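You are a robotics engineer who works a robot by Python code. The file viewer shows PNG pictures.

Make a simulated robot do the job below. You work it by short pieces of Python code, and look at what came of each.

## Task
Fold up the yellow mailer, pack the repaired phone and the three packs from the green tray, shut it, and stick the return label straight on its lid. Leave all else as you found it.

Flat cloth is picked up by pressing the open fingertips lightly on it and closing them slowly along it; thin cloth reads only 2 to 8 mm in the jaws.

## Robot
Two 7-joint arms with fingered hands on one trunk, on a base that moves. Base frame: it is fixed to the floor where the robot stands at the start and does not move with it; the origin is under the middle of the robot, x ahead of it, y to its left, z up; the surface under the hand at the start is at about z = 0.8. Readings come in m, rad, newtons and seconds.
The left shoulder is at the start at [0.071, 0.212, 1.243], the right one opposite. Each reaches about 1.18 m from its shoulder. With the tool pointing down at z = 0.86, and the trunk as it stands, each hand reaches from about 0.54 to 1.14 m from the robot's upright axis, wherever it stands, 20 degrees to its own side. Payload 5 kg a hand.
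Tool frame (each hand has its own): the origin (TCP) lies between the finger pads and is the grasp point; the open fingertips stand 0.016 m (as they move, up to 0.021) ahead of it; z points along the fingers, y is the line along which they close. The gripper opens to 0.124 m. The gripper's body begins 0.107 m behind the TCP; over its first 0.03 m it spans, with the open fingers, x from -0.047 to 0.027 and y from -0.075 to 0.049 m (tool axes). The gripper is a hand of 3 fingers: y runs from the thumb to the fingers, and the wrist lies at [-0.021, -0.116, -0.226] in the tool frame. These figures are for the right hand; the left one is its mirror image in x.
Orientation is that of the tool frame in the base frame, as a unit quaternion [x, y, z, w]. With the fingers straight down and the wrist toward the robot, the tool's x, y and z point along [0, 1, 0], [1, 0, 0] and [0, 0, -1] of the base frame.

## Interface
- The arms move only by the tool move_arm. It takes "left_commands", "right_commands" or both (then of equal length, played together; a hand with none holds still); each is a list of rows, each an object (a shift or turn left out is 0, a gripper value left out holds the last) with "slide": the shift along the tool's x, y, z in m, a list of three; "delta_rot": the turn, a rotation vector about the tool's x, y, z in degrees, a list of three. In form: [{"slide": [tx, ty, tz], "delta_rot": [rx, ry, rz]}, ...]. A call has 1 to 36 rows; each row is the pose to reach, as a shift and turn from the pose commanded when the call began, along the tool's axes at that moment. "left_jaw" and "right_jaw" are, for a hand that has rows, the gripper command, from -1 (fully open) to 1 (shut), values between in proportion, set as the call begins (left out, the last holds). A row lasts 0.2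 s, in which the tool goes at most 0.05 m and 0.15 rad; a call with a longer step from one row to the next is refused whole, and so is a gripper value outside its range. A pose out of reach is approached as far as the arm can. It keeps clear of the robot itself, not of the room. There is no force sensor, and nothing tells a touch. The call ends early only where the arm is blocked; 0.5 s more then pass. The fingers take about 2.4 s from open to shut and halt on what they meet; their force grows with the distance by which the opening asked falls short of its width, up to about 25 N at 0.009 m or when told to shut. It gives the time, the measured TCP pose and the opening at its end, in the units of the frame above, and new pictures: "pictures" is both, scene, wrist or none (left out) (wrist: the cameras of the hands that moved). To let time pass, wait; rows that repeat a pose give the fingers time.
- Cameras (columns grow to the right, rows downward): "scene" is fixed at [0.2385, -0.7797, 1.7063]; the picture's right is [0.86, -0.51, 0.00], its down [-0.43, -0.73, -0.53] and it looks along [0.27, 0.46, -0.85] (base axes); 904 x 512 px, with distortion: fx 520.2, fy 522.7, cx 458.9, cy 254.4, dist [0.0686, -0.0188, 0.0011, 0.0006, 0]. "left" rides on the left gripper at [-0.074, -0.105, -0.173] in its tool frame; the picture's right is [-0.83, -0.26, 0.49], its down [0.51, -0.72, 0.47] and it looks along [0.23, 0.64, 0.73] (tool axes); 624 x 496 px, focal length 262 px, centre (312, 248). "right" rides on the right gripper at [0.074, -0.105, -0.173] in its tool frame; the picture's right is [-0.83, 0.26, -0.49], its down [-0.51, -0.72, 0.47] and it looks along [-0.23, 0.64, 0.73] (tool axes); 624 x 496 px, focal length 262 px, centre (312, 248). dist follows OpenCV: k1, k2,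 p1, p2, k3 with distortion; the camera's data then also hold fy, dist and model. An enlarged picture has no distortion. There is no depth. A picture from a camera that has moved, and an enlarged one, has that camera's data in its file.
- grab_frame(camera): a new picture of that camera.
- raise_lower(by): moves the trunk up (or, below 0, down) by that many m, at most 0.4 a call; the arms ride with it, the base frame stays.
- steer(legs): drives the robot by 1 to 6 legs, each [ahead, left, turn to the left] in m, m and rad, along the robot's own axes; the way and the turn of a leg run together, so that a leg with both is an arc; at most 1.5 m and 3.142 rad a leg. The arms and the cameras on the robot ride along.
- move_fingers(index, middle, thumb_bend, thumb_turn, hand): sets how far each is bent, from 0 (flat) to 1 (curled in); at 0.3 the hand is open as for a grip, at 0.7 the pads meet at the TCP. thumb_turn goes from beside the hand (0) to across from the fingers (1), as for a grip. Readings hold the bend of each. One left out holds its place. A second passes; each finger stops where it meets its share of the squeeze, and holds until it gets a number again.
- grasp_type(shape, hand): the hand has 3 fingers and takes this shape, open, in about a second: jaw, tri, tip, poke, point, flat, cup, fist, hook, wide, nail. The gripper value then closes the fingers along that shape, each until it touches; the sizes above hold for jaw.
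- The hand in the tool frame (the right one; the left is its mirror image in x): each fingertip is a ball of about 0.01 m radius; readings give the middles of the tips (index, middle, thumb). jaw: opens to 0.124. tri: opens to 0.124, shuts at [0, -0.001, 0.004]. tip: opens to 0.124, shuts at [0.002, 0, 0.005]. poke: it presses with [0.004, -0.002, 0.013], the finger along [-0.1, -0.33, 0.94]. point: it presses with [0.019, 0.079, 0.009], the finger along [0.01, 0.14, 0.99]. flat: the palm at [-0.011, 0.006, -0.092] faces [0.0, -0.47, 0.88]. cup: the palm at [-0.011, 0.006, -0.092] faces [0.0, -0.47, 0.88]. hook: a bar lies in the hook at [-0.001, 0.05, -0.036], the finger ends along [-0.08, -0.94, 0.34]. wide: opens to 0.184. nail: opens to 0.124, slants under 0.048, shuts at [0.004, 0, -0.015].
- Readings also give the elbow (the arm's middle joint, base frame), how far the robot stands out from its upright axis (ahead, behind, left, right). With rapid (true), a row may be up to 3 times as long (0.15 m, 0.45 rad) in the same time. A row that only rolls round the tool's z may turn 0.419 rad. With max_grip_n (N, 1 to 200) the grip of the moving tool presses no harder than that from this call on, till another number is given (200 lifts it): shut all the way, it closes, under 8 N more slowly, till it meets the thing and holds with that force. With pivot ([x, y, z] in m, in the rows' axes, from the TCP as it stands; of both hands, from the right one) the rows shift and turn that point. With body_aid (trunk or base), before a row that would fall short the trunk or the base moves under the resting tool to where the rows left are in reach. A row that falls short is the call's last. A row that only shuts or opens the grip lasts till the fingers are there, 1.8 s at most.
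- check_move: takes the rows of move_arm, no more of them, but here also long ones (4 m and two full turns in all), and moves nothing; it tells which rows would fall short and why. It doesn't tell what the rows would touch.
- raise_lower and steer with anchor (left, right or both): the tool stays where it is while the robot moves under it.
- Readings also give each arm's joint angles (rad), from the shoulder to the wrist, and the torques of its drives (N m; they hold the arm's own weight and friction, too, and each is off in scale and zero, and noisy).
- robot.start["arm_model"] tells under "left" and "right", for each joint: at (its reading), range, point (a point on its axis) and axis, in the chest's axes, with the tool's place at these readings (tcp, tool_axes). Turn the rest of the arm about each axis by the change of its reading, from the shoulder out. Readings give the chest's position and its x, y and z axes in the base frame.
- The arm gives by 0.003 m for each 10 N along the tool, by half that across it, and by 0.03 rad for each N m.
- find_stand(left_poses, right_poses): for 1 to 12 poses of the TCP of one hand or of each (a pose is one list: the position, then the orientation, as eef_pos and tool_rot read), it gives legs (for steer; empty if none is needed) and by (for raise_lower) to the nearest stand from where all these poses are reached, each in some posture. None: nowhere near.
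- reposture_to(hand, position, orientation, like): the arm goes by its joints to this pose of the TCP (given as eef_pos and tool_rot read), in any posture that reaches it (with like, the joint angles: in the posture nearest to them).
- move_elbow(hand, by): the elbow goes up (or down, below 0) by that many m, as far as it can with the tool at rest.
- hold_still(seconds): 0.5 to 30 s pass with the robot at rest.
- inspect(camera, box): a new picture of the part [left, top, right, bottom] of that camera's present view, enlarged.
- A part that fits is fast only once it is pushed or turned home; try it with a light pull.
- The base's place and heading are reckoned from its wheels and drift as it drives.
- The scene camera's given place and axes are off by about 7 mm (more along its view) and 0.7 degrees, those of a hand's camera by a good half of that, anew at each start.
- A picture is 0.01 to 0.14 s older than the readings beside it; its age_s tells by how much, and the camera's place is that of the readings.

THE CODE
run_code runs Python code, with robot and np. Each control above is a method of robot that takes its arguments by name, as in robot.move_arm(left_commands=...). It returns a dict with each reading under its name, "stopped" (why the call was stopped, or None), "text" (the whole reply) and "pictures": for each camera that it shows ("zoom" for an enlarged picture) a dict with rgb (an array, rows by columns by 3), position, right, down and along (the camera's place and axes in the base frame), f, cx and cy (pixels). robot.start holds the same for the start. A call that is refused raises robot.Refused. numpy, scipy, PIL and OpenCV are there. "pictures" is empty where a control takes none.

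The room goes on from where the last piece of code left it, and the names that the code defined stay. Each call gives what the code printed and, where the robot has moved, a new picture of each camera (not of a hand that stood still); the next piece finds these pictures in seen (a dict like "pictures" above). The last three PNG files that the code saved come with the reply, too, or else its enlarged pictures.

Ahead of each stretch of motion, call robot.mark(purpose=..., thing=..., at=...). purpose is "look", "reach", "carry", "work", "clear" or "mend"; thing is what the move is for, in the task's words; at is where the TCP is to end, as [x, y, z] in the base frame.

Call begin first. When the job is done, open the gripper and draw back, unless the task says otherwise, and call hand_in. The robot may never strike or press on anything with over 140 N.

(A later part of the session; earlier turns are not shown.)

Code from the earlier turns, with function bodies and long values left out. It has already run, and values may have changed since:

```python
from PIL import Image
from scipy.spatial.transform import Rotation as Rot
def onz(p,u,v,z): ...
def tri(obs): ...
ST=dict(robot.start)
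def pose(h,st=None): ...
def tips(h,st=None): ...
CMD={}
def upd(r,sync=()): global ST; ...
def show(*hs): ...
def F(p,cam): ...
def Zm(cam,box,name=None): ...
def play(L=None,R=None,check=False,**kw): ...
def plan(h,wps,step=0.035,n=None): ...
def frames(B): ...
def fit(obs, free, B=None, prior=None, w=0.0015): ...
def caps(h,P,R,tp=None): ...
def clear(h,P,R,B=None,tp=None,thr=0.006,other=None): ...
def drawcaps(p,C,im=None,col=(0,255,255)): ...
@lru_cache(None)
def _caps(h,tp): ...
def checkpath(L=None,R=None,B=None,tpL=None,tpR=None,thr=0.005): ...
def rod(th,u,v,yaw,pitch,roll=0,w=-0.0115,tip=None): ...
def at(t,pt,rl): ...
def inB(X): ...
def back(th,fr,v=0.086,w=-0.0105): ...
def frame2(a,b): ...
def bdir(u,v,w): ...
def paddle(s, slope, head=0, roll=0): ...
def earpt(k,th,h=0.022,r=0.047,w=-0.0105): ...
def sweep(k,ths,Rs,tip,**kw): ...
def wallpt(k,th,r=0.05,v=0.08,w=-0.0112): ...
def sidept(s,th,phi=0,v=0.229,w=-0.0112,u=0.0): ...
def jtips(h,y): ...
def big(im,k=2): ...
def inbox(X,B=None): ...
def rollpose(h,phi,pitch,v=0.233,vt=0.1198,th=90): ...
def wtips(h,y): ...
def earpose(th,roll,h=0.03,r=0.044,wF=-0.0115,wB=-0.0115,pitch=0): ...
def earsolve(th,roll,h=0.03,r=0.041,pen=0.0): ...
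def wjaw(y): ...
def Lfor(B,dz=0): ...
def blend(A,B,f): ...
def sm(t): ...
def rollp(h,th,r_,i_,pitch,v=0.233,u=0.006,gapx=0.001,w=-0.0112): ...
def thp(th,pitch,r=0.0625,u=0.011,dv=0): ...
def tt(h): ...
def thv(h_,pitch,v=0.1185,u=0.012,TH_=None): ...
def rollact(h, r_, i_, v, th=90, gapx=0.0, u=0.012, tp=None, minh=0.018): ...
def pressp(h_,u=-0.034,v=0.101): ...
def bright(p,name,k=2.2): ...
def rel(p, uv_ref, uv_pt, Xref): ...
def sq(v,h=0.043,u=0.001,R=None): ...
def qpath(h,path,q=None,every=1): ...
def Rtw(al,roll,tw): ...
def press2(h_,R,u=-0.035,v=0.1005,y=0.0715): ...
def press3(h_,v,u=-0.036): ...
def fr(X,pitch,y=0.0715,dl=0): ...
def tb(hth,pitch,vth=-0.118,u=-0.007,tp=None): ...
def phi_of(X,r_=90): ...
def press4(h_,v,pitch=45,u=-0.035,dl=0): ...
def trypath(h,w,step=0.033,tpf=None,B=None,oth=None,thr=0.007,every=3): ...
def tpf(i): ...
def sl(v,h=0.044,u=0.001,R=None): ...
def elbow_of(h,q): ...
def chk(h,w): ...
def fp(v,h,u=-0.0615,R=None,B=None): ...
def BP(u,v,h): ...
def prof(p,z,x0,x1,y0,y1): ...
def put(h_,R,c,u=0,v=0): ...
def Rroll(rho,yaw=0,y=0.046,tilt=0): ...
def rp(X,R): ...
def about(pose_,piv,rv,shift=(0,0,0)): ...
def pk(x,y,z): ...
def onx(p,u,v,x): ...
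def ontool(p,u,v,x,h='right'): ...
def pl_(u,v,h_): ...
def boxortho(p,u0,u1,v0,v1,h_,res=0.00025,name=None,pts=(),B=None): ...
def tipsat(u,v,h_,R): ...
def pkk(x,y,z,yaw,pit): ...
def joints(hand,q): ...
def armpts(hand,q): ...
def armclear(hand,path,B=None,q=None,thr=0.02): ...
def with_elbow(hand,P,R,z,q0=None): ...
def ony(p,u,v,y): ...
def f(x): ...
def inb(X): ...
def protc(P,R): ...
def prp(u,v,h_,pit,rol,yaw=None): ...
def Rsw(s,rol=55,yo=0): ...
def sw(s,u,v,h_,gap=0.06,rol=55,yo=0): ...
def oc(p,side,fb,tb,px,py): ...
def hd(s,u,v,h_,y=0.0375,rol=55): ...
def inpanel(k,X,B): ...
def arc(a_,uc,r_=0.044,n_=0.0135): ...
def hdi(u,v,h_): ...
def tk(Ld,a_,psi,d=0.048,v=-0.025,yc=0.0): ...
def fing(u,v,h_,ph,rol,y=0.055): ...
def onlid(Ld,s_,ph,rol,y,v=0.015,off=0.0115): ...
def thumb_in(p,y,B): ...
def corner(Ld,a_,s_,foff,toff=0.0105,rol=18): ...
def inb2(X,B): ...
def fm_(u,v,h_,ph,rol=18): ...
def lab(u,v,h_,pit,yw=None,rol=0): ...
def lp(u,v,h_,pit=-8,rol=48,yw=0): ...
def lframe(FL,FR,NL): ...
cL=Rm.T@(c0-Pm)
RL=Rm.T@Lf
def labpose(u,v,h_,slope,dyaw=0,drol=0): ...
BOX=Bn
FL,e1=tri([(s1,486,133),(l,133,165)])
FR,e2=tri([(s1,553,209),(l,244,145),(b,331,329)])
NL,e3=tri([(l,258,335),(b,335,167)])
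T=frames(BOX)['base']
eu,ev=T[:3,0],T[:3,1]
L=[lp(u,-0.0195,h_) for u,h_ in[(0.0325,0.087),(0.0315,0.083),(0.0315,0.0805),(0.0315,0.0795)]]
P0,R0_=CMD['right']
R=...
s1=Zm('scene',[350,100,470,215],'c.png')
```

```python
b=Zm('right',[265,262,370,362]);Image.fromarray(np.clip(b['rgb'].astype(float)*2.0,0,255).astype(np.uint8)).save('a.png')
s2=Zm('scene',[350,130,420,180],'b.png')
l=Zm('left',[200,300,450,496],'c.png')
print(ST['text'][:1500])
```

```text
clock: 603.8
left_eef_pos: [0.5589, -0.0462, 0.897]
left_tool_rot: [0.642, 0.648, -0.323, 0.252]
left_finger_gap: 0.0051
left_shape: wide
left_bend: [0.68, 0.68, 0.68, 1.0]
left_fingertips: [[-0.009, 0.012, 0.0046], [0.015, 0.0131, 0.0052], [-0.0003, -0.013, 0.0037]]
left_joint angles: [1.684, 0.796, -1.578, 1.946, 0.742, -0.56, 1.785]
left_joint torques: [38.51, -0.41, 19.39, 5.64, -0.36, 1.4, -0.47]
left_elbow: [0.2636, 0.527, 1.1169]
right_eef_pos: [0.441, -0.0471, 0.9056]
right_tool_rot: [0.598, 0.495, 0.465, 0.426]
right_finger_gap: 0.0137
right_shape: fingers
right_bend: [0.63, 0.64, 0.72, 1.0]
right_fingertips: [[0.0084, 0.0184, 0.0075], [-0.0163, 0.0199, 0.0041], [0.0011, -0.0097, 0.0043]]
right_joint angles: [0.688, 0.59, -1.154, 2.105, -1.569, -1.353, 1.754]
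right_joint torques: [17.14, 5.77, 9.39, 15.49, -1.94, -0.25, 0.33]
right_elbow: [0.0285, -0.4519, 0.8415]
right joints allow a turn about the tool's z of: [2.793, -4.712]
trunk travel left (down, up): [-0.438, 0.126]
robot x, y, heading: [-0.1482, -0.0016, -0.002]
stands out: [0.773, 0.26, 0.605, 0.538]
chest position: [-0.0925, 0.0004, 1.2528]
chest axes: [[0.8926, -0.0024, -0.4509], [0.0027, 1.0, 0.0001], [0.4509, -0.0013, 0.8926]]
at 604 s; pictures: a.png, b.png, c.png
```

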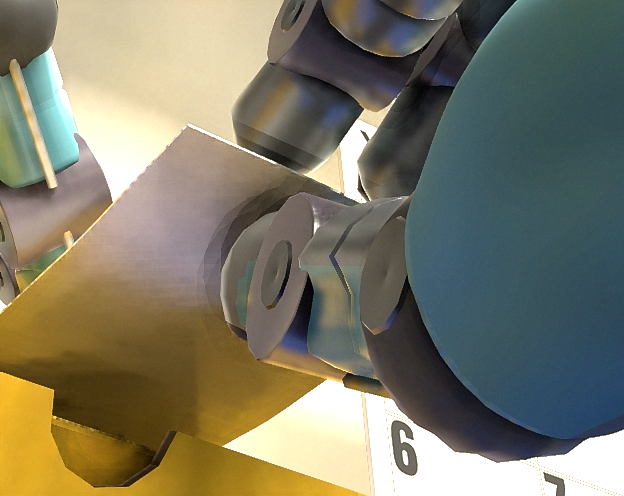

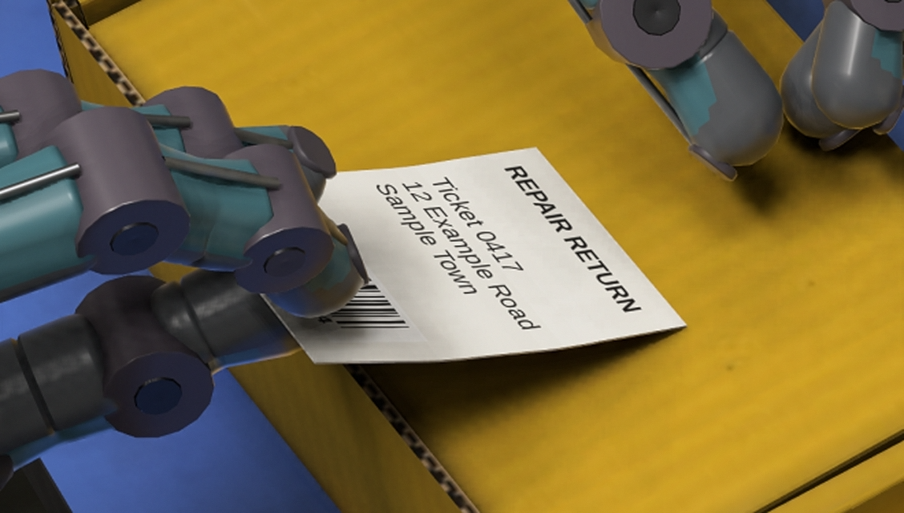

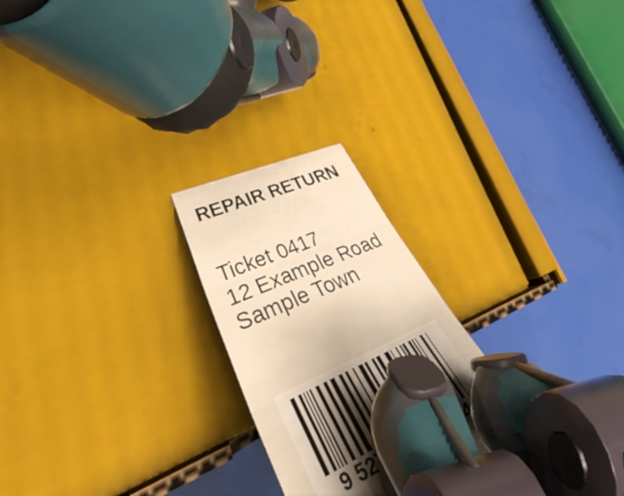

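```python
robot.mark(purpose='mend',thing='return label',at=[float(x) for x in CMD['right'][0]+[0.01,0,0.02]])
L=[lp(0.0315,v,h_) for v,h_ in[(-0.0195,0.084),(-0.015,0.094),(0.0,0.104),(0.02,0.108)]]
r=play(L,[CMD['right']]*4,right_jaw=1,max_grip_n=10)
show('right')
P0,R0_=CMD['right']
R1_=Rot.from_rotvec(ev*np.radians(7)).as_matrix()@R0_
R=plan('right',[(P0+[0,0,0.012],R0_),(P0+eu*0.015+[0,0,0.026],R1_)],n=5)
r=play(None,R)
show('right')
b=Zm('right',[170,220,400,420],'b.png')
s1=Zm('scene',[340,100,470,220],'c.png')
l=Zm('left',[250,260,500,496],'a.png')
```

```text
right pos [ 0.4412 -0.0468  0.9053] err mm [ 0.2 -0.4  1.3] rot err [ 0.1 -0.3  0. ] gap 0.0003 bend [0.7, 0.7, 0.69, 1.0]
   tips [[0.4476, -0.0385, 0.9101], [0.4455, -0.064, 0.9121], [0.4418, -0.0453, 0.8942]] 
   tool tips [[0.0093, 0.0047, 0.0049], [-0.0157, 0.01, 0.0036], [0.0, -0.0109, 0.0028]] 
   q [0.689, 0.59, -1.154, 2.107, -1.569, -1.351, 1.754] tq [17.46, 5.43, 8.33, 15.34, -1.81, -0.24, 0.33] elbow [0.0278, -0.4528, 0.8393]
right pos [ 0.4569 -0.0448  0.9295] err mm [ 1.   0.5 -0.5] rot err [-0.2 -0.2 -0.1] gap 0.0003 bend [0.7, 0.7, 0.7, 1.0]
   tips [[0.4634, -0.0381, 0.9328], [0.4625, -0.0615, 0.9347], [0.4564, -0.0435, 0.9191]] 
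   tool tips [[0.0076, 0.0042, 0.0047], [-0.0154, 0.0089, 0.0045], [0.0001, -0.0101, 0.0028]] 
   q [0.717, 0.583, -1.108, 2.199, -1.365, -1.318, 1.578] tq [16.98, 5.25, 8.37, 14.79, -1.9, 0.03, 0.39] elbow [0.0407, -0.4461, 0.8419]
at 607 s; pictures: scene, right, left, b.png, c.png, a.png
```

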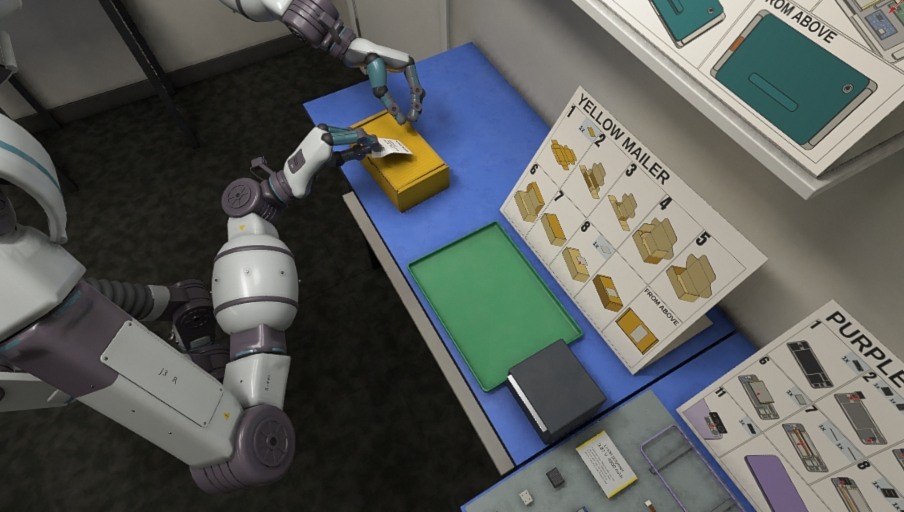

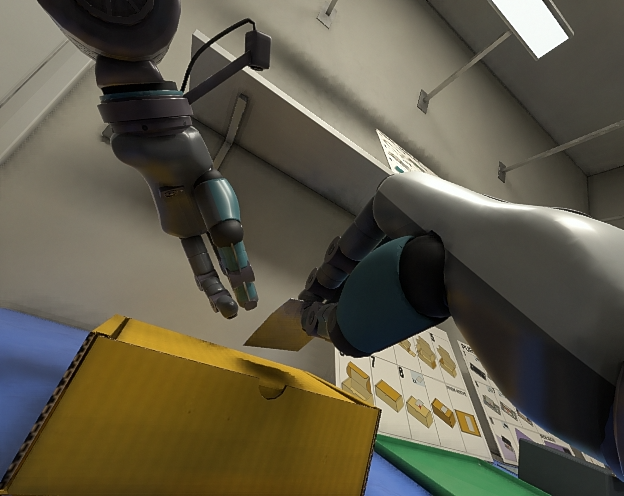

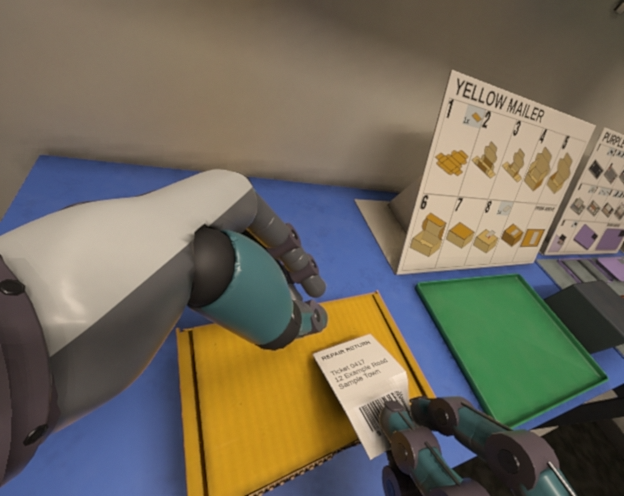

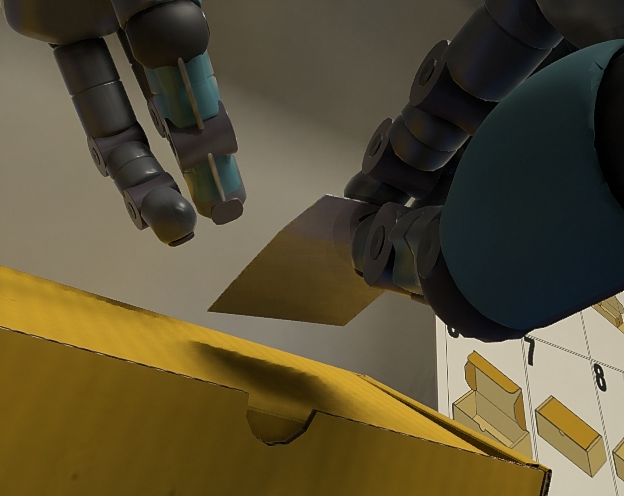

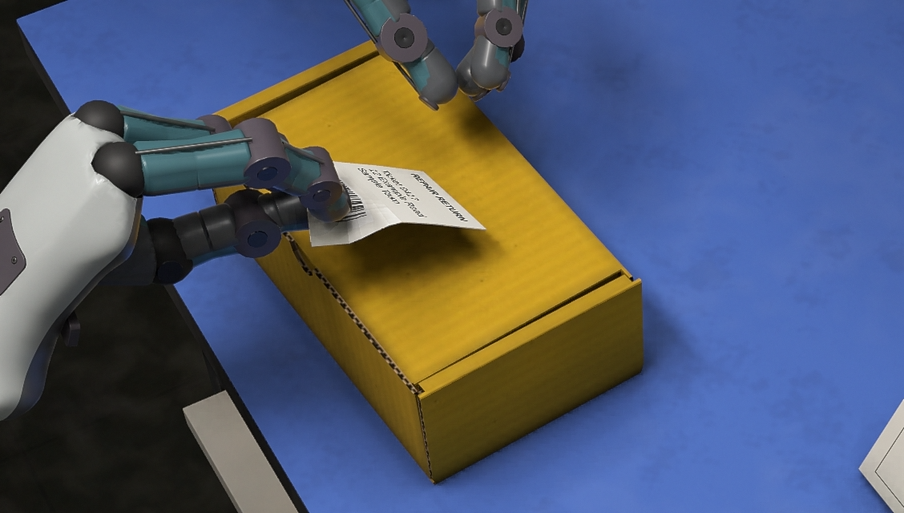

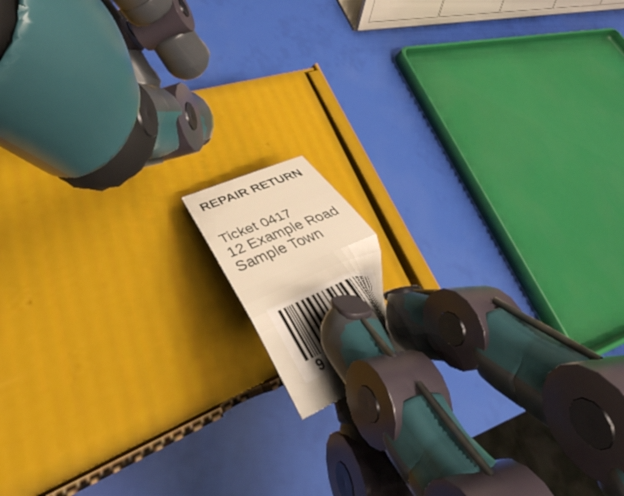

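```python
l2=F(robot.grab_frame(camera='left')['pictures']['left'],'left')
obs=[oc(s1,'L','b','t',372,41),oc(s1,'R','f','t',421,397),oc(s1,'R','f','b',434,484),oc(s1,'R','b','b',643,371),oc(s1,'R','b','t',642,281),oc(l,'R','b','t',316,64),oc(b,'R','f','t',552,470),oc(l2,'L','b','t',176,329)]
BOX=fit(obs,['x','y','yaw']);Y=BOX['yaw'];T=frames(BOX)['base'];eu,ev=T[:3,0],T[:3,1]
def labmeas(fl,fr,nl):
    global FL,FR,NL,cL,RL
    FL,e1=tri(fl);FR,e2=tri(fr);NL,e3=tri(nl);print(e1,e2,e3,[inb(X).round(4).tolist() for X in(FL,FR,NL)])
    d=inb(FL)-inb(FR);print(np.linalg.norm(d).round(4),'far edge yaw %.1f roll %.1f'%(np.degrees(np.arctan2(-d[0],d[1])),np.degrees(np.arctan2(d[2],d[1]))))
    d=inb(FL)-inb(NL);print(np.linalg.norm(d).round(4),'side yaw %.1f slope %.1f'%(np.degrees(np.arctan2(d[1],d[0])),np.degrees(np.arctan2(d[2],d[0]))))
    Pm,Rm=pose('right');c0,Lf=lframe(FL,FR,NL);cL=Rm.T@(c0-Pm);RL=Rm.T@Lf
labmeas([(s1,417,170),(l,181,197),(b,207,311)],[(s1,486,230),(l,302,155),(b,343,326)],[(l,303,419),(b,326,194)])
for sl_ in(26,29,32,35):
    p=labpose(0.047,-0.0195,0.0705,sl_);z=p[1][:,2]
    print(sl_,inb(p[0]).round(4),'pitch',round(np.degrees(np.arccos(-z[2])),1),'x axis',p[1][:,0].round(2),{k:v for k,v in clear('right',*p,thr=0.03).items() if k.endswith(('~F','~lid','table'))})
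```

```text
{'x': 0.5155, 'y': -0.0233, 'yaw': 5.9715} res mm [16.8  0.3  1.5  1.1  2.9  1.1  1.3  3. ]
[0.0014, 0.0017, 0.0008] [0.001, 0.0006, 0.0008] [0.0007, 0.0007] [[0.0109, 0.005, 0.0798], [0.0116, -0.0549, 0.0892], [-0.0648, 0.0133, 0.1244]]
0.0607 far edge yaw 0.6 roll -8.9
0.0883 side yaw -6.2 slope -30.6
26 [-0.0283 -0.0158  0.1081] pitch 74.9 x axis [0.08 0.96 0.28] {'th2~F': 16.8, 'th3~F': 18.9, 'th2~lid': 16.5, 'th3~lid': 17.8}
29 [-0.0262 -0.0158  0.112 ] pitch 72.0 x axis [0.1  0.96 0.27] {'th2~F': 22.4, 'th3~F': 24.4, 'th2~lid': 21.8, 'th3~lid': 21.6}
32 [-0.0239 -0.0158  0.1158] pitch 69.0 x axis [0.11 0.96 0.26] {'th2~F': 28.1, 'th3~F': 29.9, 'th2~lid': 27.0, 'th3~lid': 25.4}
35 [-0.0215 -0.0158  0.1194] pitch 66.0 x axis [0.13 0.96 0.25] {'th3~lid': 29.1}
at 607 s; pictures: none, as the robot has not moved
```

```python
BOX=fit(obs[1:],['x','y','yaw']);Y=BOX['yaw'];T=frames(BOX)['base'];eu,ev=T[:3,0],T[:3,1]
p=labpose(0.046,-0.0195,0.078,29)
R=plan('right',[p],n=6);L=plan('left',[lp(0.036,0.045,0.106)],n=6)
checkpath(L,R,tpL=wtips('left',0.012),tpR=wtips('right',0.01),thr=0.01);print(armclear('right',R));qpath('right',R,every=5)
robot.mark(purpose='mend',thing='return label',at=[float(x) for x in R[-1][0]])
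r=play(L,R)
show('right','left')
b=Zm('right',[170,220,400,420],'b.png')
s1=Zm('scene',[340,100,470,220],'c.png')
l=Zm('left',[290,230,500,440],'a.png')
```

```text
{'x': 0.517, 'y': -0.0229, 'yaw': 5.2377} res mm [1.1 0.7 0.7 2.5 1.5 0.4 1.1]
{}
0 [ 0.72  0.58 -1.1   2.19 -1.36 -1.32  1.6 ] 0.0
5 [ 0.74  0.52 -1.07  2.11 -1.36 -1.33  1.74] 0.0
right pos [ 0.4924 -0.0428  0.9204] err mm [ 1.  -1.6 -1.1] rot err [ 0.1 -0.3 -0.3] gap 0.0003 bend [0.7, 0.7, 0.7, 1.0]
   tips [[0.4989, -0.0369, 0.9249], [0.4974, -0.0602, 0.923], [0.4922, -0.0398, 0.9103]] 
   tool tips [[0.0076, 0.0042, 0.0047], [-0.0154, 0.0089, 0.0045], [0.0001, -0.0101, 0.0028]] 
   q [0.737, 0.52, -1.068, 2.105, -1.361, -1.333, 1.749] tq [21.05, 3.41, 9.77, 15.36, -1.94, 0.08, 0.33] elbow [0.056, -0.4207, 0.832]
left pos [0.5418 0.0183 0.9234] err mm [ 0.7 -0.2 -0.5] rot err [0.1 0.1 0.1] gap 0.0045 bend [0.68, 0.69, 0.68, 1.0]
   tips [[0.554, 0.0087, 0.9259], [0.5528, 0.0253, 0.907], [0.5286, 0.0155, 0.9224]] 
   tool tips [[-0.009, 0.012, 0.0046], [0.0162, 0.0124, 0.0049], [-0.0003, -0.013, 0.0037]] 
   q [1.728, 0.946, -1.592, 2.037, 0.822, -0.534, 1.73] tq [37.66, 0.17, 16.89, 4.18, 0.01, 1.76, -0.33] elbow [0.2209, 0.5758, 1.146]
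at 609 s; pictures: scene, right, left, b.png, c.png, a.png
```

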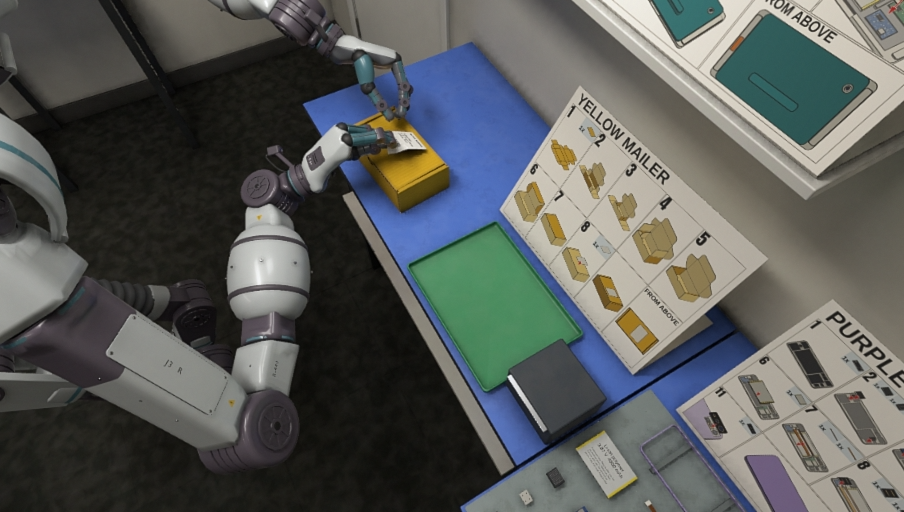

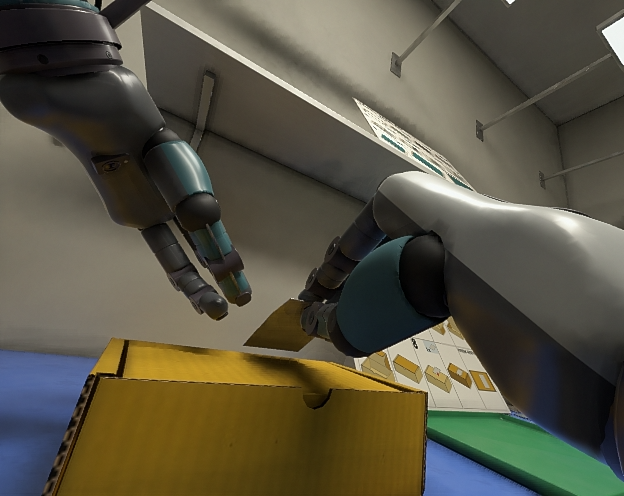

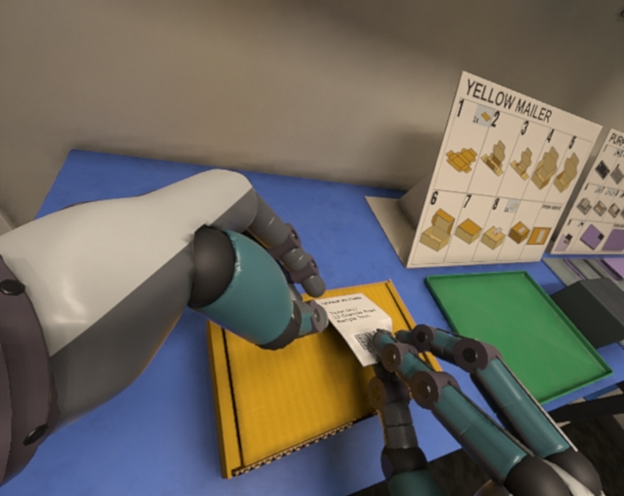

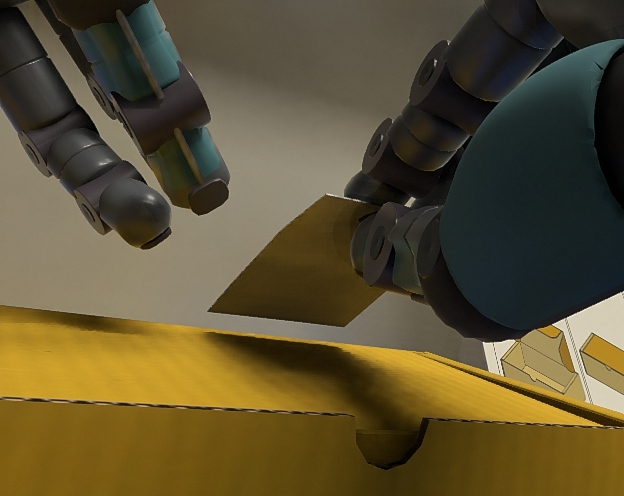

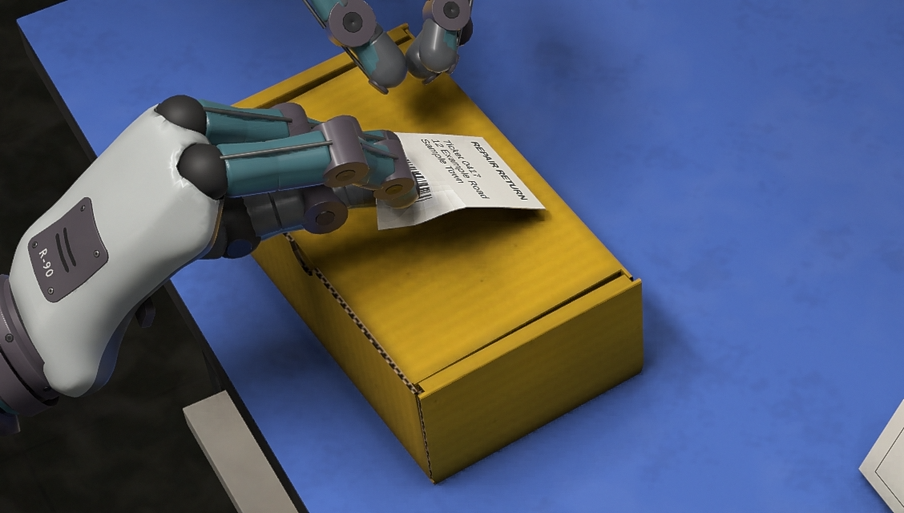

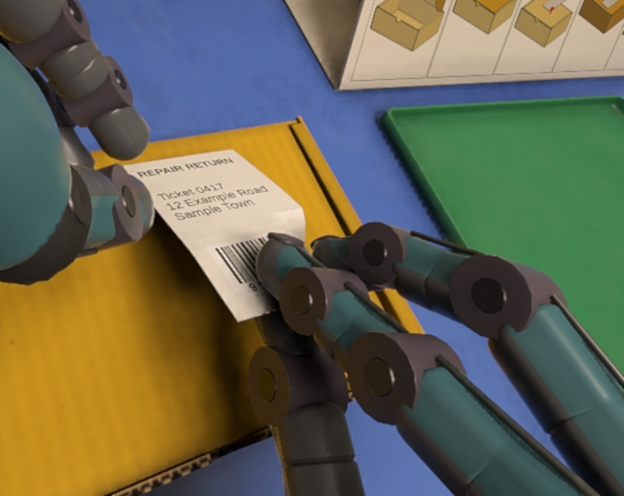

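```python
labmeas([(s1,482,137),(b,207,312)],[(s1,545,209),(l,233,149),(b,343,327)],[(l,238,322),(b,327,194)])
boxortho(s1,-0.07,0.07,-0.115,0.115,0.0735,res=0.00025,name='a.png');boxortho(l,-0.07,0.07,-0.115,0.115,0.0735,res=0.00025,name='b.png')
n1=Zm('right',[290,375,345,420],'c.png')
```

```text
[0.0006, 0.0006] [0.0006, 0.0005, 0.001] [0.0002, 0.0002] [[0.0483, 0.0089, 0.0763], [0.0465, -0.0508, 0.0773], [-0.0314, 0.0125, 0.1198]]
0.0598 far edge yaw -1.7 roll -1.0
0.0908 side yaw -2.6 slope -28.7
at 609 s; pictures: a.png, b.png, c.png
```

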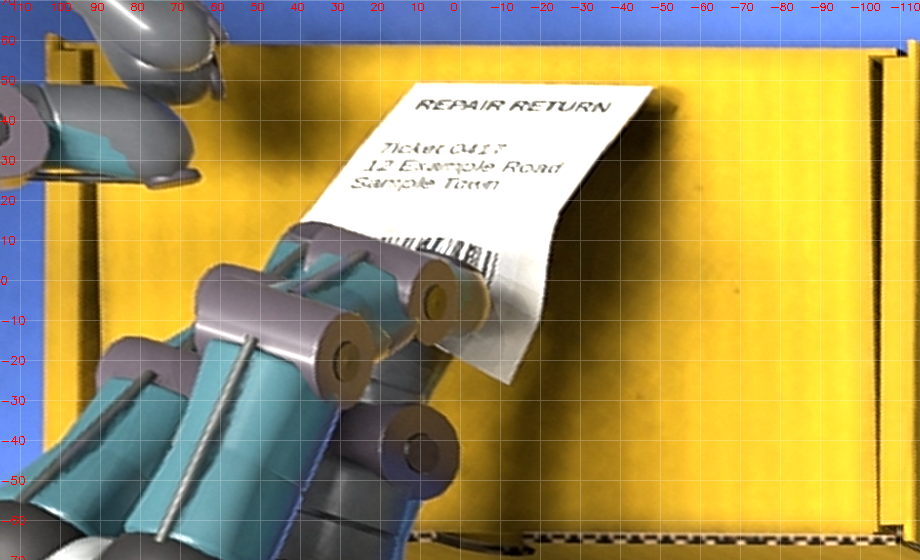

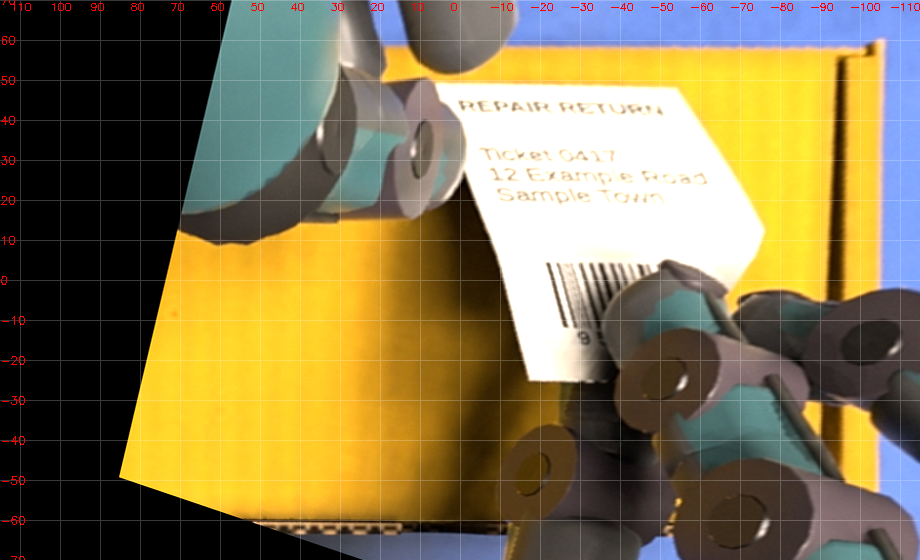

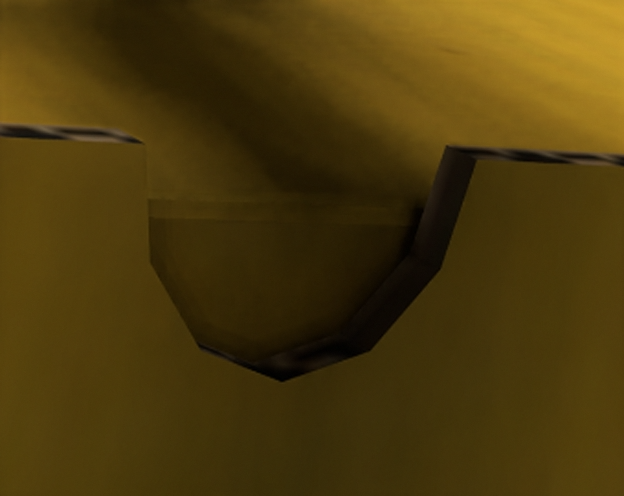

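```python
import inspect as _i
print(BOX)
show('left'); show('right')
pS=Zm('scene',[340,100,470,220],'s.png')
pL=Zm('left',[290,230,500,440],'l.png')
pR=Zm('right',[170,220,400,420],'r.png')
```

```text
{'x': 0.5169988369549098, 'y': -0.022948297492380386, 'z': 0.802, 'yaw': 5.237722211609281, 'rx': 0, 'ry': 0, 'F': 90, 'B': 90, 'lid': 90, 'tuck': 90, 'eFL': 90, 'eBL': 90, 'oL': 90, 'rL': 90, 'iL': 90, 'dL': 90, 'eFR': 90, 'eBR': 90, 'oR': 90, 'rR': 90, 'iR': 90, 'dR': 90}
left pos [0.5418 0.0183 0.9234] err mm [ 0.7 -0.2 -0.5] rot err [0.1 0.1 0.1] gap 0.0045 bend [0.68, 0.69, 0.68, 1.0]
   tips [[0.554, 0.0087, 0.9259], [0.5528, 0.0253, 0.907], [0.5286, 0.0155, 0.9224]] 
   tool tips [[-0.009, 0.012, 0.0046], [0.0162, 0.0124, 0.0049], [-0.0003, -0.013, 0.0037]] 
   q [1.728, 0.946, -1.592, 2.037, 0.822, -0.534, 1.73] tq [37.66, 0.17, 16.89, 4.18, 0.01, 1.76, -0.33] elbow [0.2209, 0.5758, 1.146]
right pos [ 0.4924 -0.0428  0.9204] err mm [ 1.  -1.6 -1.1] rot err [ 0.1 -0.3 -0.3] gap 0.0003 bend [0.7, 0.7, 0.7, 1.0]
   tips [[0.4989, -0.0369, 0.9249], [0.4974, -0.0602, 0.923], [0.4922, -0.0398, 0.9103]] 
   tool tips [[0.0076, 0.0042, 0.0047], [-0.0154, 0.0089, 0.0045], [0.0001, -0.0101, 0.0028]] 
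   q [0.737, 0.52, -1.068, 2.105, -1.361, -1.333, 1.749] tq [21.05, 3.41, 9.77, 15.36, -1.94, 0.08, 0.33] elbow [0.056, -0.4207, 0.832]
at 609 s; pictures: s.png, l.png, r.png
```

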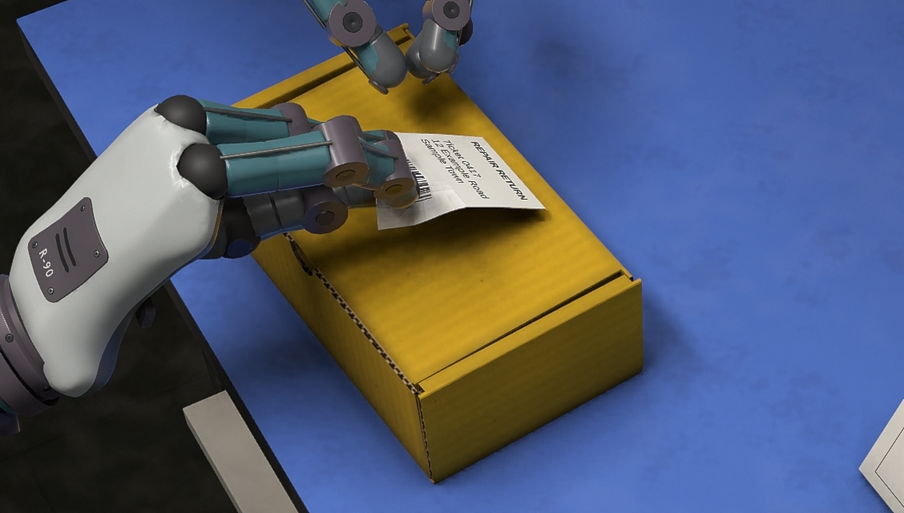

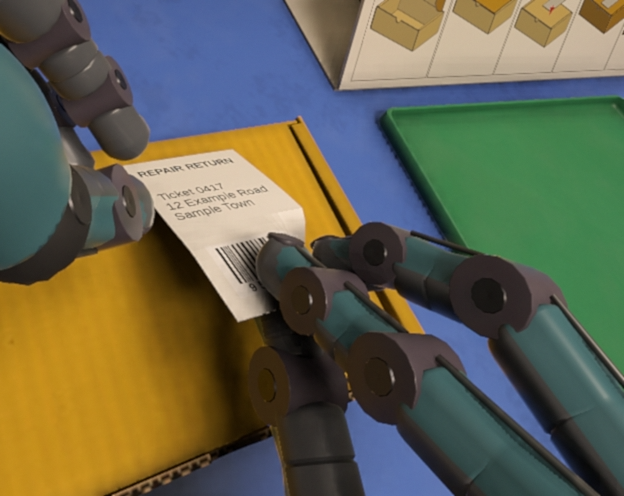

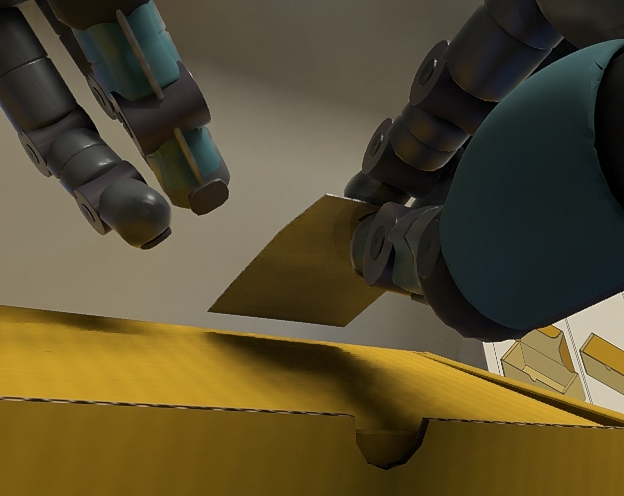

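```python
for a in [(0.048,-0.0195,0.0715,29)]:
    P,R=labpose(*a); print(inb(P).round(4), R[:,2].round(3), R[:,1].round(3))
print(inb(CMD['right'][0]).round(4), CMD['right'][1][:,2].round(3))
print([inb(np.array(t)).round(4) for t in tips('right')])
print([inb(np.array(t)).round(4) for t in tips('left')])
```

```text
[-0.0255 -0.019   0.1136] [ 0.95   0.005 -0.312] [ 0.299 -0.298  0.907]
[-0.0272 -0.0158  0.1195] [ 0.951 -0.023 -0.31 ]
[array([-0.0193, -0.0122,  0.1229]), array([-0.0229, -0.0354,  0.121 ]), array([-0.0262, -0.0146,  0.1083])]
[array([0.0397, 0.0282, 0.1239]), array([0.04  , 0.0448, 0.105 ]), array([0.0151, 0.0372, 0.1204])]
at 609 s; pictures: none, as the robot has not moved
```

```python
Rp1=labpose(0.0465,-0.018,0.0722,29)
Rp2=(Rp1[0]+np.array([0,0,-0.006]),Rp1[1])
Rr=plan('right',[Rp1],n=3)+[(Rp1[0]+np.array([0,0,-0.003]),Rp1[1]),Rp2]
Ll=plan('left',[lp(0.034,0.005,0.106),lp(0.031,-0.0195,0.102)],n=5)
checkpath(Ll,Rr,tpL=np.array(ST['left_fingertips']),tpR=np.array(ST['right_fingertips']),thr=0.012)
```

```text
3 {'L': {'th3~other': 9.8}, 'R': {'idx3~other': 9.8}}
4 {'L': {'th3~other': 10.3}, 'R': {'idx3~other': 10.3}}
at 609 s; pictures: none, as the robot has not moved
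```

```python
robot.mark(purpose='carry',thing='return label',at=Rp2[0].tolist())
r=play(Ll,Rr)
show('left');show('right')
pS=Zm('scene',[340,100,470,220],'s.png')
pL=Zm('left',[290,230,500,440],'l.png')
pR=Zm('right',[170,220,400,420],'r.png')
```

```text
left pos [ 0.5426 -0.0469  0.9189] err mm [ 0.6 -0.7 -1. ] rot err [0.1 0.1 0.1] gap 0.0045 bend [0.68, 0.69, 0.68, 1.0]
   tips [[0.5548, -0.0565, 0.9214], [0.5536, -0.0399, 0.9025], [0.5294, -0.0497, 0.9179]] 
   tool tips [[-0.009, 0.012, 0.0046], [0.0162, 0.0124, 0.0049], [-0.0003, -0.013, 0.0037]] 
   q [1.695, 0.817, -1.559, 2.016, 0.71, -0.621, 1.847] tq [40.02, -0.06, 17.32, 5.65, -0.09, 1.75, -0.2] elbow [0.2607, 0.5358, 1.1259]
right pos [ 0.4929 -0.0427  0.9102] err mm [ 1.2  0.1 -0.1] rot err [0.  0.  0.1] gap 0.0003 bend [0.7, 0.7, 0.7, 1.0]
   tips [[0.4993, -0.0367, 0.9147], [0.4976, -0.0598, 0.9119], [0.4925, -0.0396, 0.9002]] 
   tool tips [[0.0076, 0.0042, 0.0047], [-0.0155, 0.008, 0.0038], [0.0001, -0.0101, 0.0028]] 
   q [0.728, 0.538, -1.07, 2.094, -1.36, -1.311, 1.796] tq [19.21, 4.59, 10.04, 14.71, -1.96, -0.02, 0.48] elbow [0.0498, -0.4299, 0.8353]
at 610 s; pictures: scene, right, left, s.png, l.png, r.png
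```

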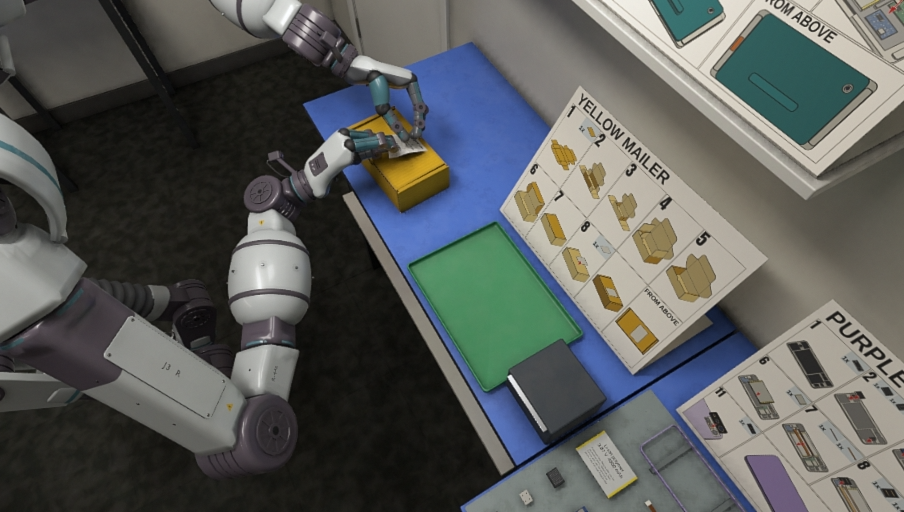

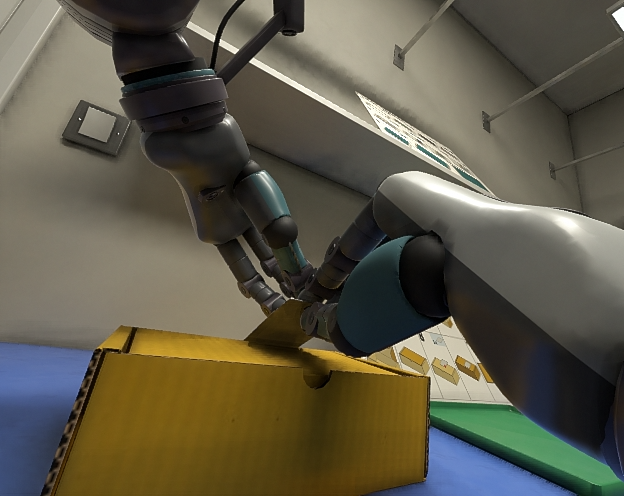

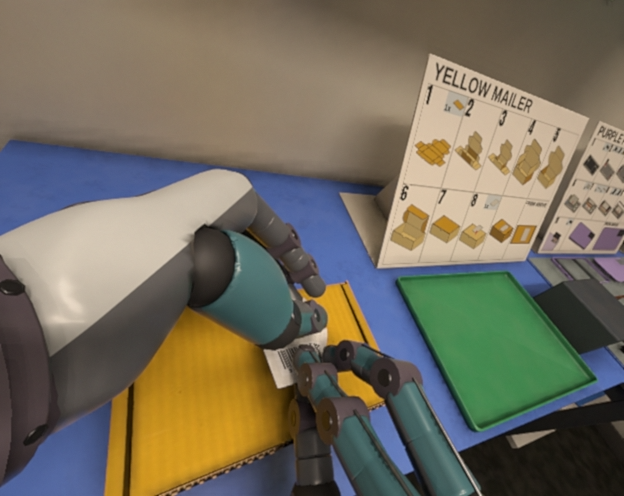

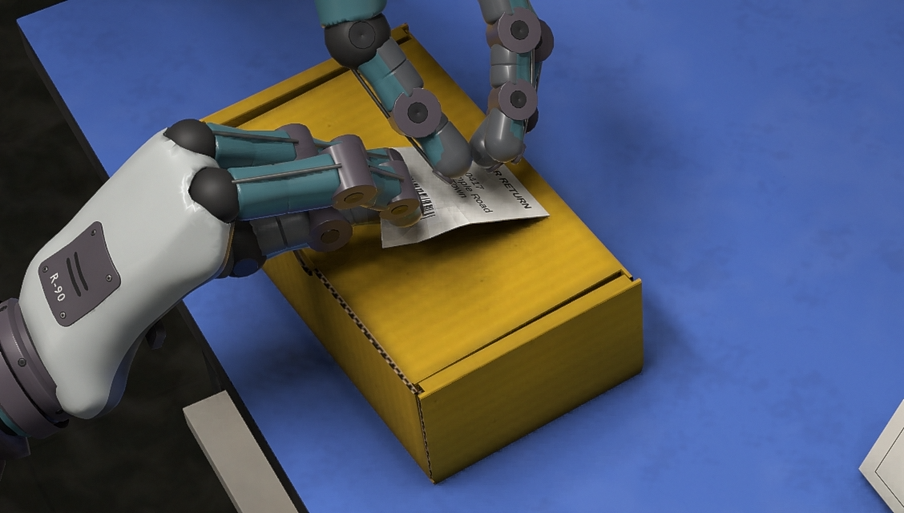

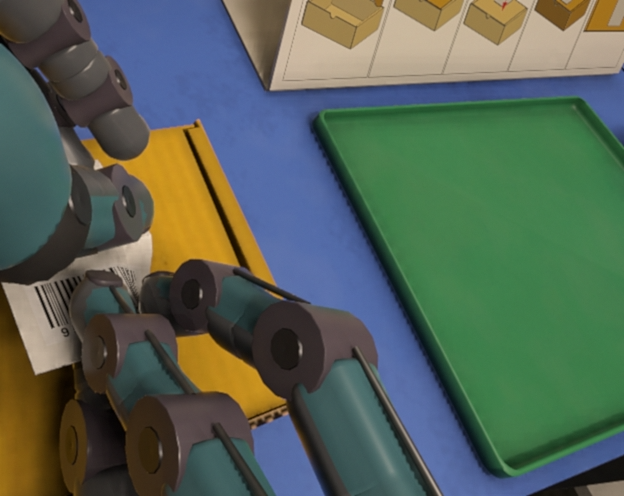

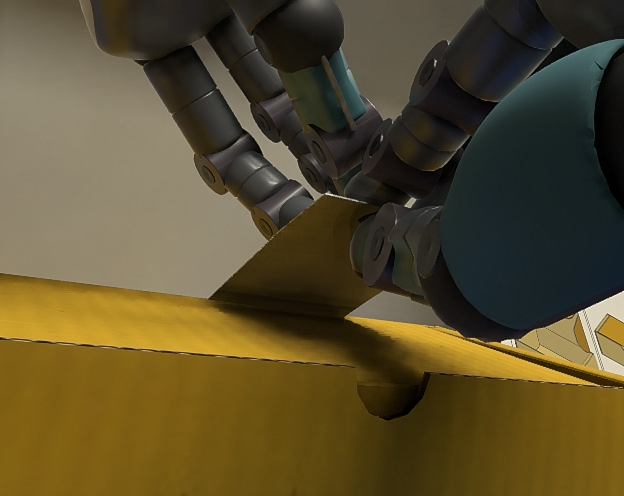

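```python
for nm,(p,a,b) in {'FRs':(pS,549,215),'FLr':(pR,209,299),'FRr':(pR,345,318)}.items():
    print(nm,inb(onz(p,a,b,0.802+0.0705)).round(4))
X,e=tri([(pS,549,215),(pR,345,318)]);print(inb(X).round(4),e)
X,e=tri([(pS,381,247),(pR,345,318)]);
X,e=tri([(pL,35,373),(pR,328,194)]);print('NL',inb(X).round(4),e)
for hh in (0.069,0.070,0.071,0.072): print(hh, inb(onz(pR,209,299,0.802+hh)).round(4), inb(onz(pR,345,318,0.802+hh)).round(4))
pS2=Zm('scene',[380,125,450,185],'s2.png')
boxortho(pS2,-0.07,0.075,-0.11,0.06,0.0705,res=0.0002,name='o.png');
print([inb(np.array(t)).round(4) for t in tips('right')])
print([inb(np.array(t)).round(4) for t in tips('left')])
```

```text
FRs [ 0.0488 -0.0505  0.0705]
FLr [0.0515 0.0089 0.0705]
FRr [ 0.0399 -0.0449  0.0705]
[ 0.049  -0.0501  0.0698] [0.0002, 0.0002]
NL [-0.0307  0.0101  0.1099] [0.0011, 0.0011]
0.069 [0.0691 0.0028 0.069 ] [ 0.0567 -0.0548  0.069 ]
0.07 [0.0574 0.0068 0.07  ] [ 0.0455 -0.0482  0.07  ]
0.071 [0.0456 0.0109 0.071 ] [ 0.0343 -0.0417  0.071 ]
0.072 [0.0339 0.015  0.072 ] [ 0.023  -0.0351  0.072 ]
[array([-0.0189, -0.012 ,  0.1127]), array([-0.0227, -0.035 ,  0.1099]), array([-0.0259, -0.0143,  0.0982])]
[array([ 0.0346, -0.0368,  0.1194]), array([ 0.0349, -0.0202,  0.1005]), array([ 0.0099, -0.0278,  0.1159])]
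at 610 s; pictures: s2.png, o.png
```

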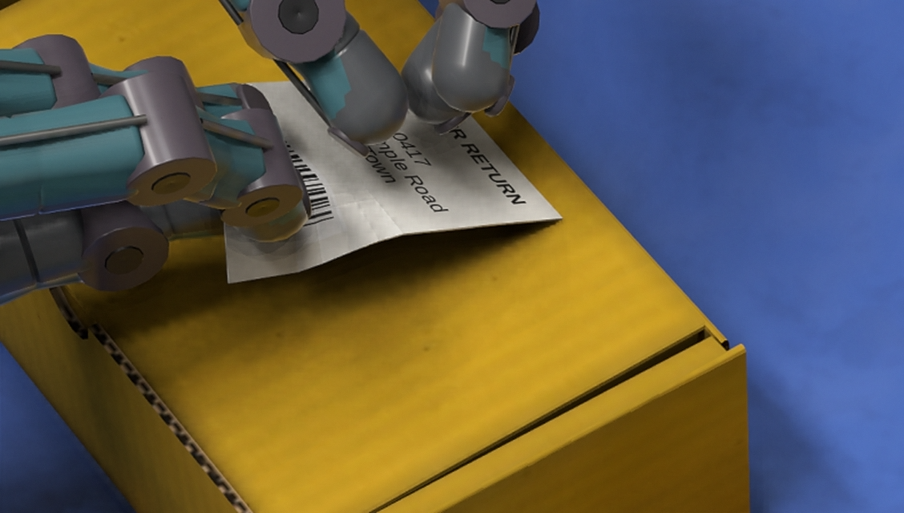

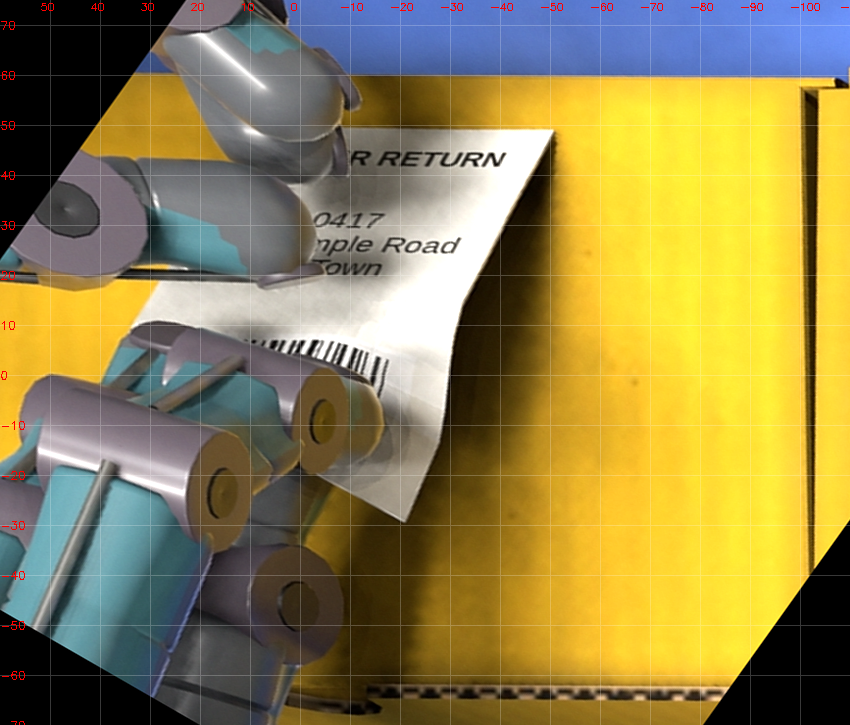

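```python
tpR=np.array(ST['right_fingertips']);tpL=np.array(ST['left_fingertips'])
print(clear('right',*pose('right'),None,tpR,0.03))
Rp3=(Rp2[0]+np.array([0,0,-0.003])+0.0005*eu,Rp2[1])
Ll=[lp(0.027,-0.0195,0.094),lp(0.025,-0.0195,0.087),lp(0.025,-0.0195,0.082)]
Rr=plan('right',[Rp3],n=3)
checkpath(Ll,Rr,tpL=tpL,tpR=tpR,thr=0.012)
```

```text
{'th2~F': 18.7, 'th3~F': 20.9, 'th2~lid': 18.2, 'th3~lid': 17.9, 'th2~tuck': 18.4, 'th3~tuck': 20.1}
0 {'L': {'th2~other': 5.4, 'th3~other': 4.1}, 'R': {'idx3~other': 4.1, 'mid3~other': 9.1}}
1 {'L': {'mid3~lid': 6.7, 'th2~other': 0.6, 'th3~other': 0.6}, 'R': {'idx3~other': 0.6, 'mid3~other': 7.7, 'th3~other': 10.4}}
2 {'L': {'mid3~lid': 1.7, 'th2~other': -0.9, 'th3~other': -0.0}, 'R': {'idx3~other': -0.9, 'mid3~other': 8.5, 'th3~other': 9.0}}
at 610 s; pictures: none, as the robot has not moved
```

```python
for pit,yw,v in [(-8,0,-0.0195),(-8,-15,-0.0195),(-16,0,-0.0195),(-16,-15,-0.0195),(-8,-25,-0.0195),(-8,0,-0.01),(-12,-15,-0.015),(-8,-15,-0.015)]:
    l=lp(0.026,v,0.080,pit,48,yw)
    print(pit,yw,v,clear('left',*l,None,tpL,0.012,caps('right',*Rp3,tpR)))
l=lp(0.026,-0.015,0.090,-10,48,-18)
play(plan('left',[l],n=4),None,check=True);
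print(armclear('left',plan('left',[l],n=4)))
```

```text
-8 0 -0.0195 {'mid2~lid': 10.2, 'mid3~lid': -0.3, 'th2~other': -0.4, 'th3~other': 0.8}
-8 -15 -0.0195 {'mid2~lid': 10.2, 'mid3~lid': -0.3, 'th2~other': 5.6, 'th3~other': 3.7}
-16 0 -0.0195 {'mid2~lid': 8.6, 'mid3~lid': -0.7, 'th2~other': 5.1, 'th3~other': 4.5}
-16 -15 -0.0195 {'mid2~lid': 8.6, 'mid3~lid': -0.7, 'th2~other': 11.0, 'th3~other': 6.0}
-8 -25 -0.0195 {'mid2~lid': 10.2, 'mid3~lid': -0.3, 'th2~other': 10.2, 'th3~other': 5.3}
-8 0 -0.01 {'mid2~lid': 10.2, 'mid3~lid': -0.3, 'th2~other': 3.7, 'th3~other': 2.7}
-12 -15 -0.015 {'mid2~lid': 9.4, 'mid3~lid': -0.5, 'th2~other': 10.3, 'th3~other': 5.2}
-8 -15 -0.015 {'mid2~lid': 10.2, 'mid3~lid': -0.3, 'th2~other': 7.7, 'th3~other': 4.2}
every row is in reach
left fingertips at the last pose, as now bent (base frame): [[0.544, -0.053, 0.91], [0.548, -0.037, 0.891], [0.522, -0.038, 0.907]]
{}
at 610 s; pictures: scene
```

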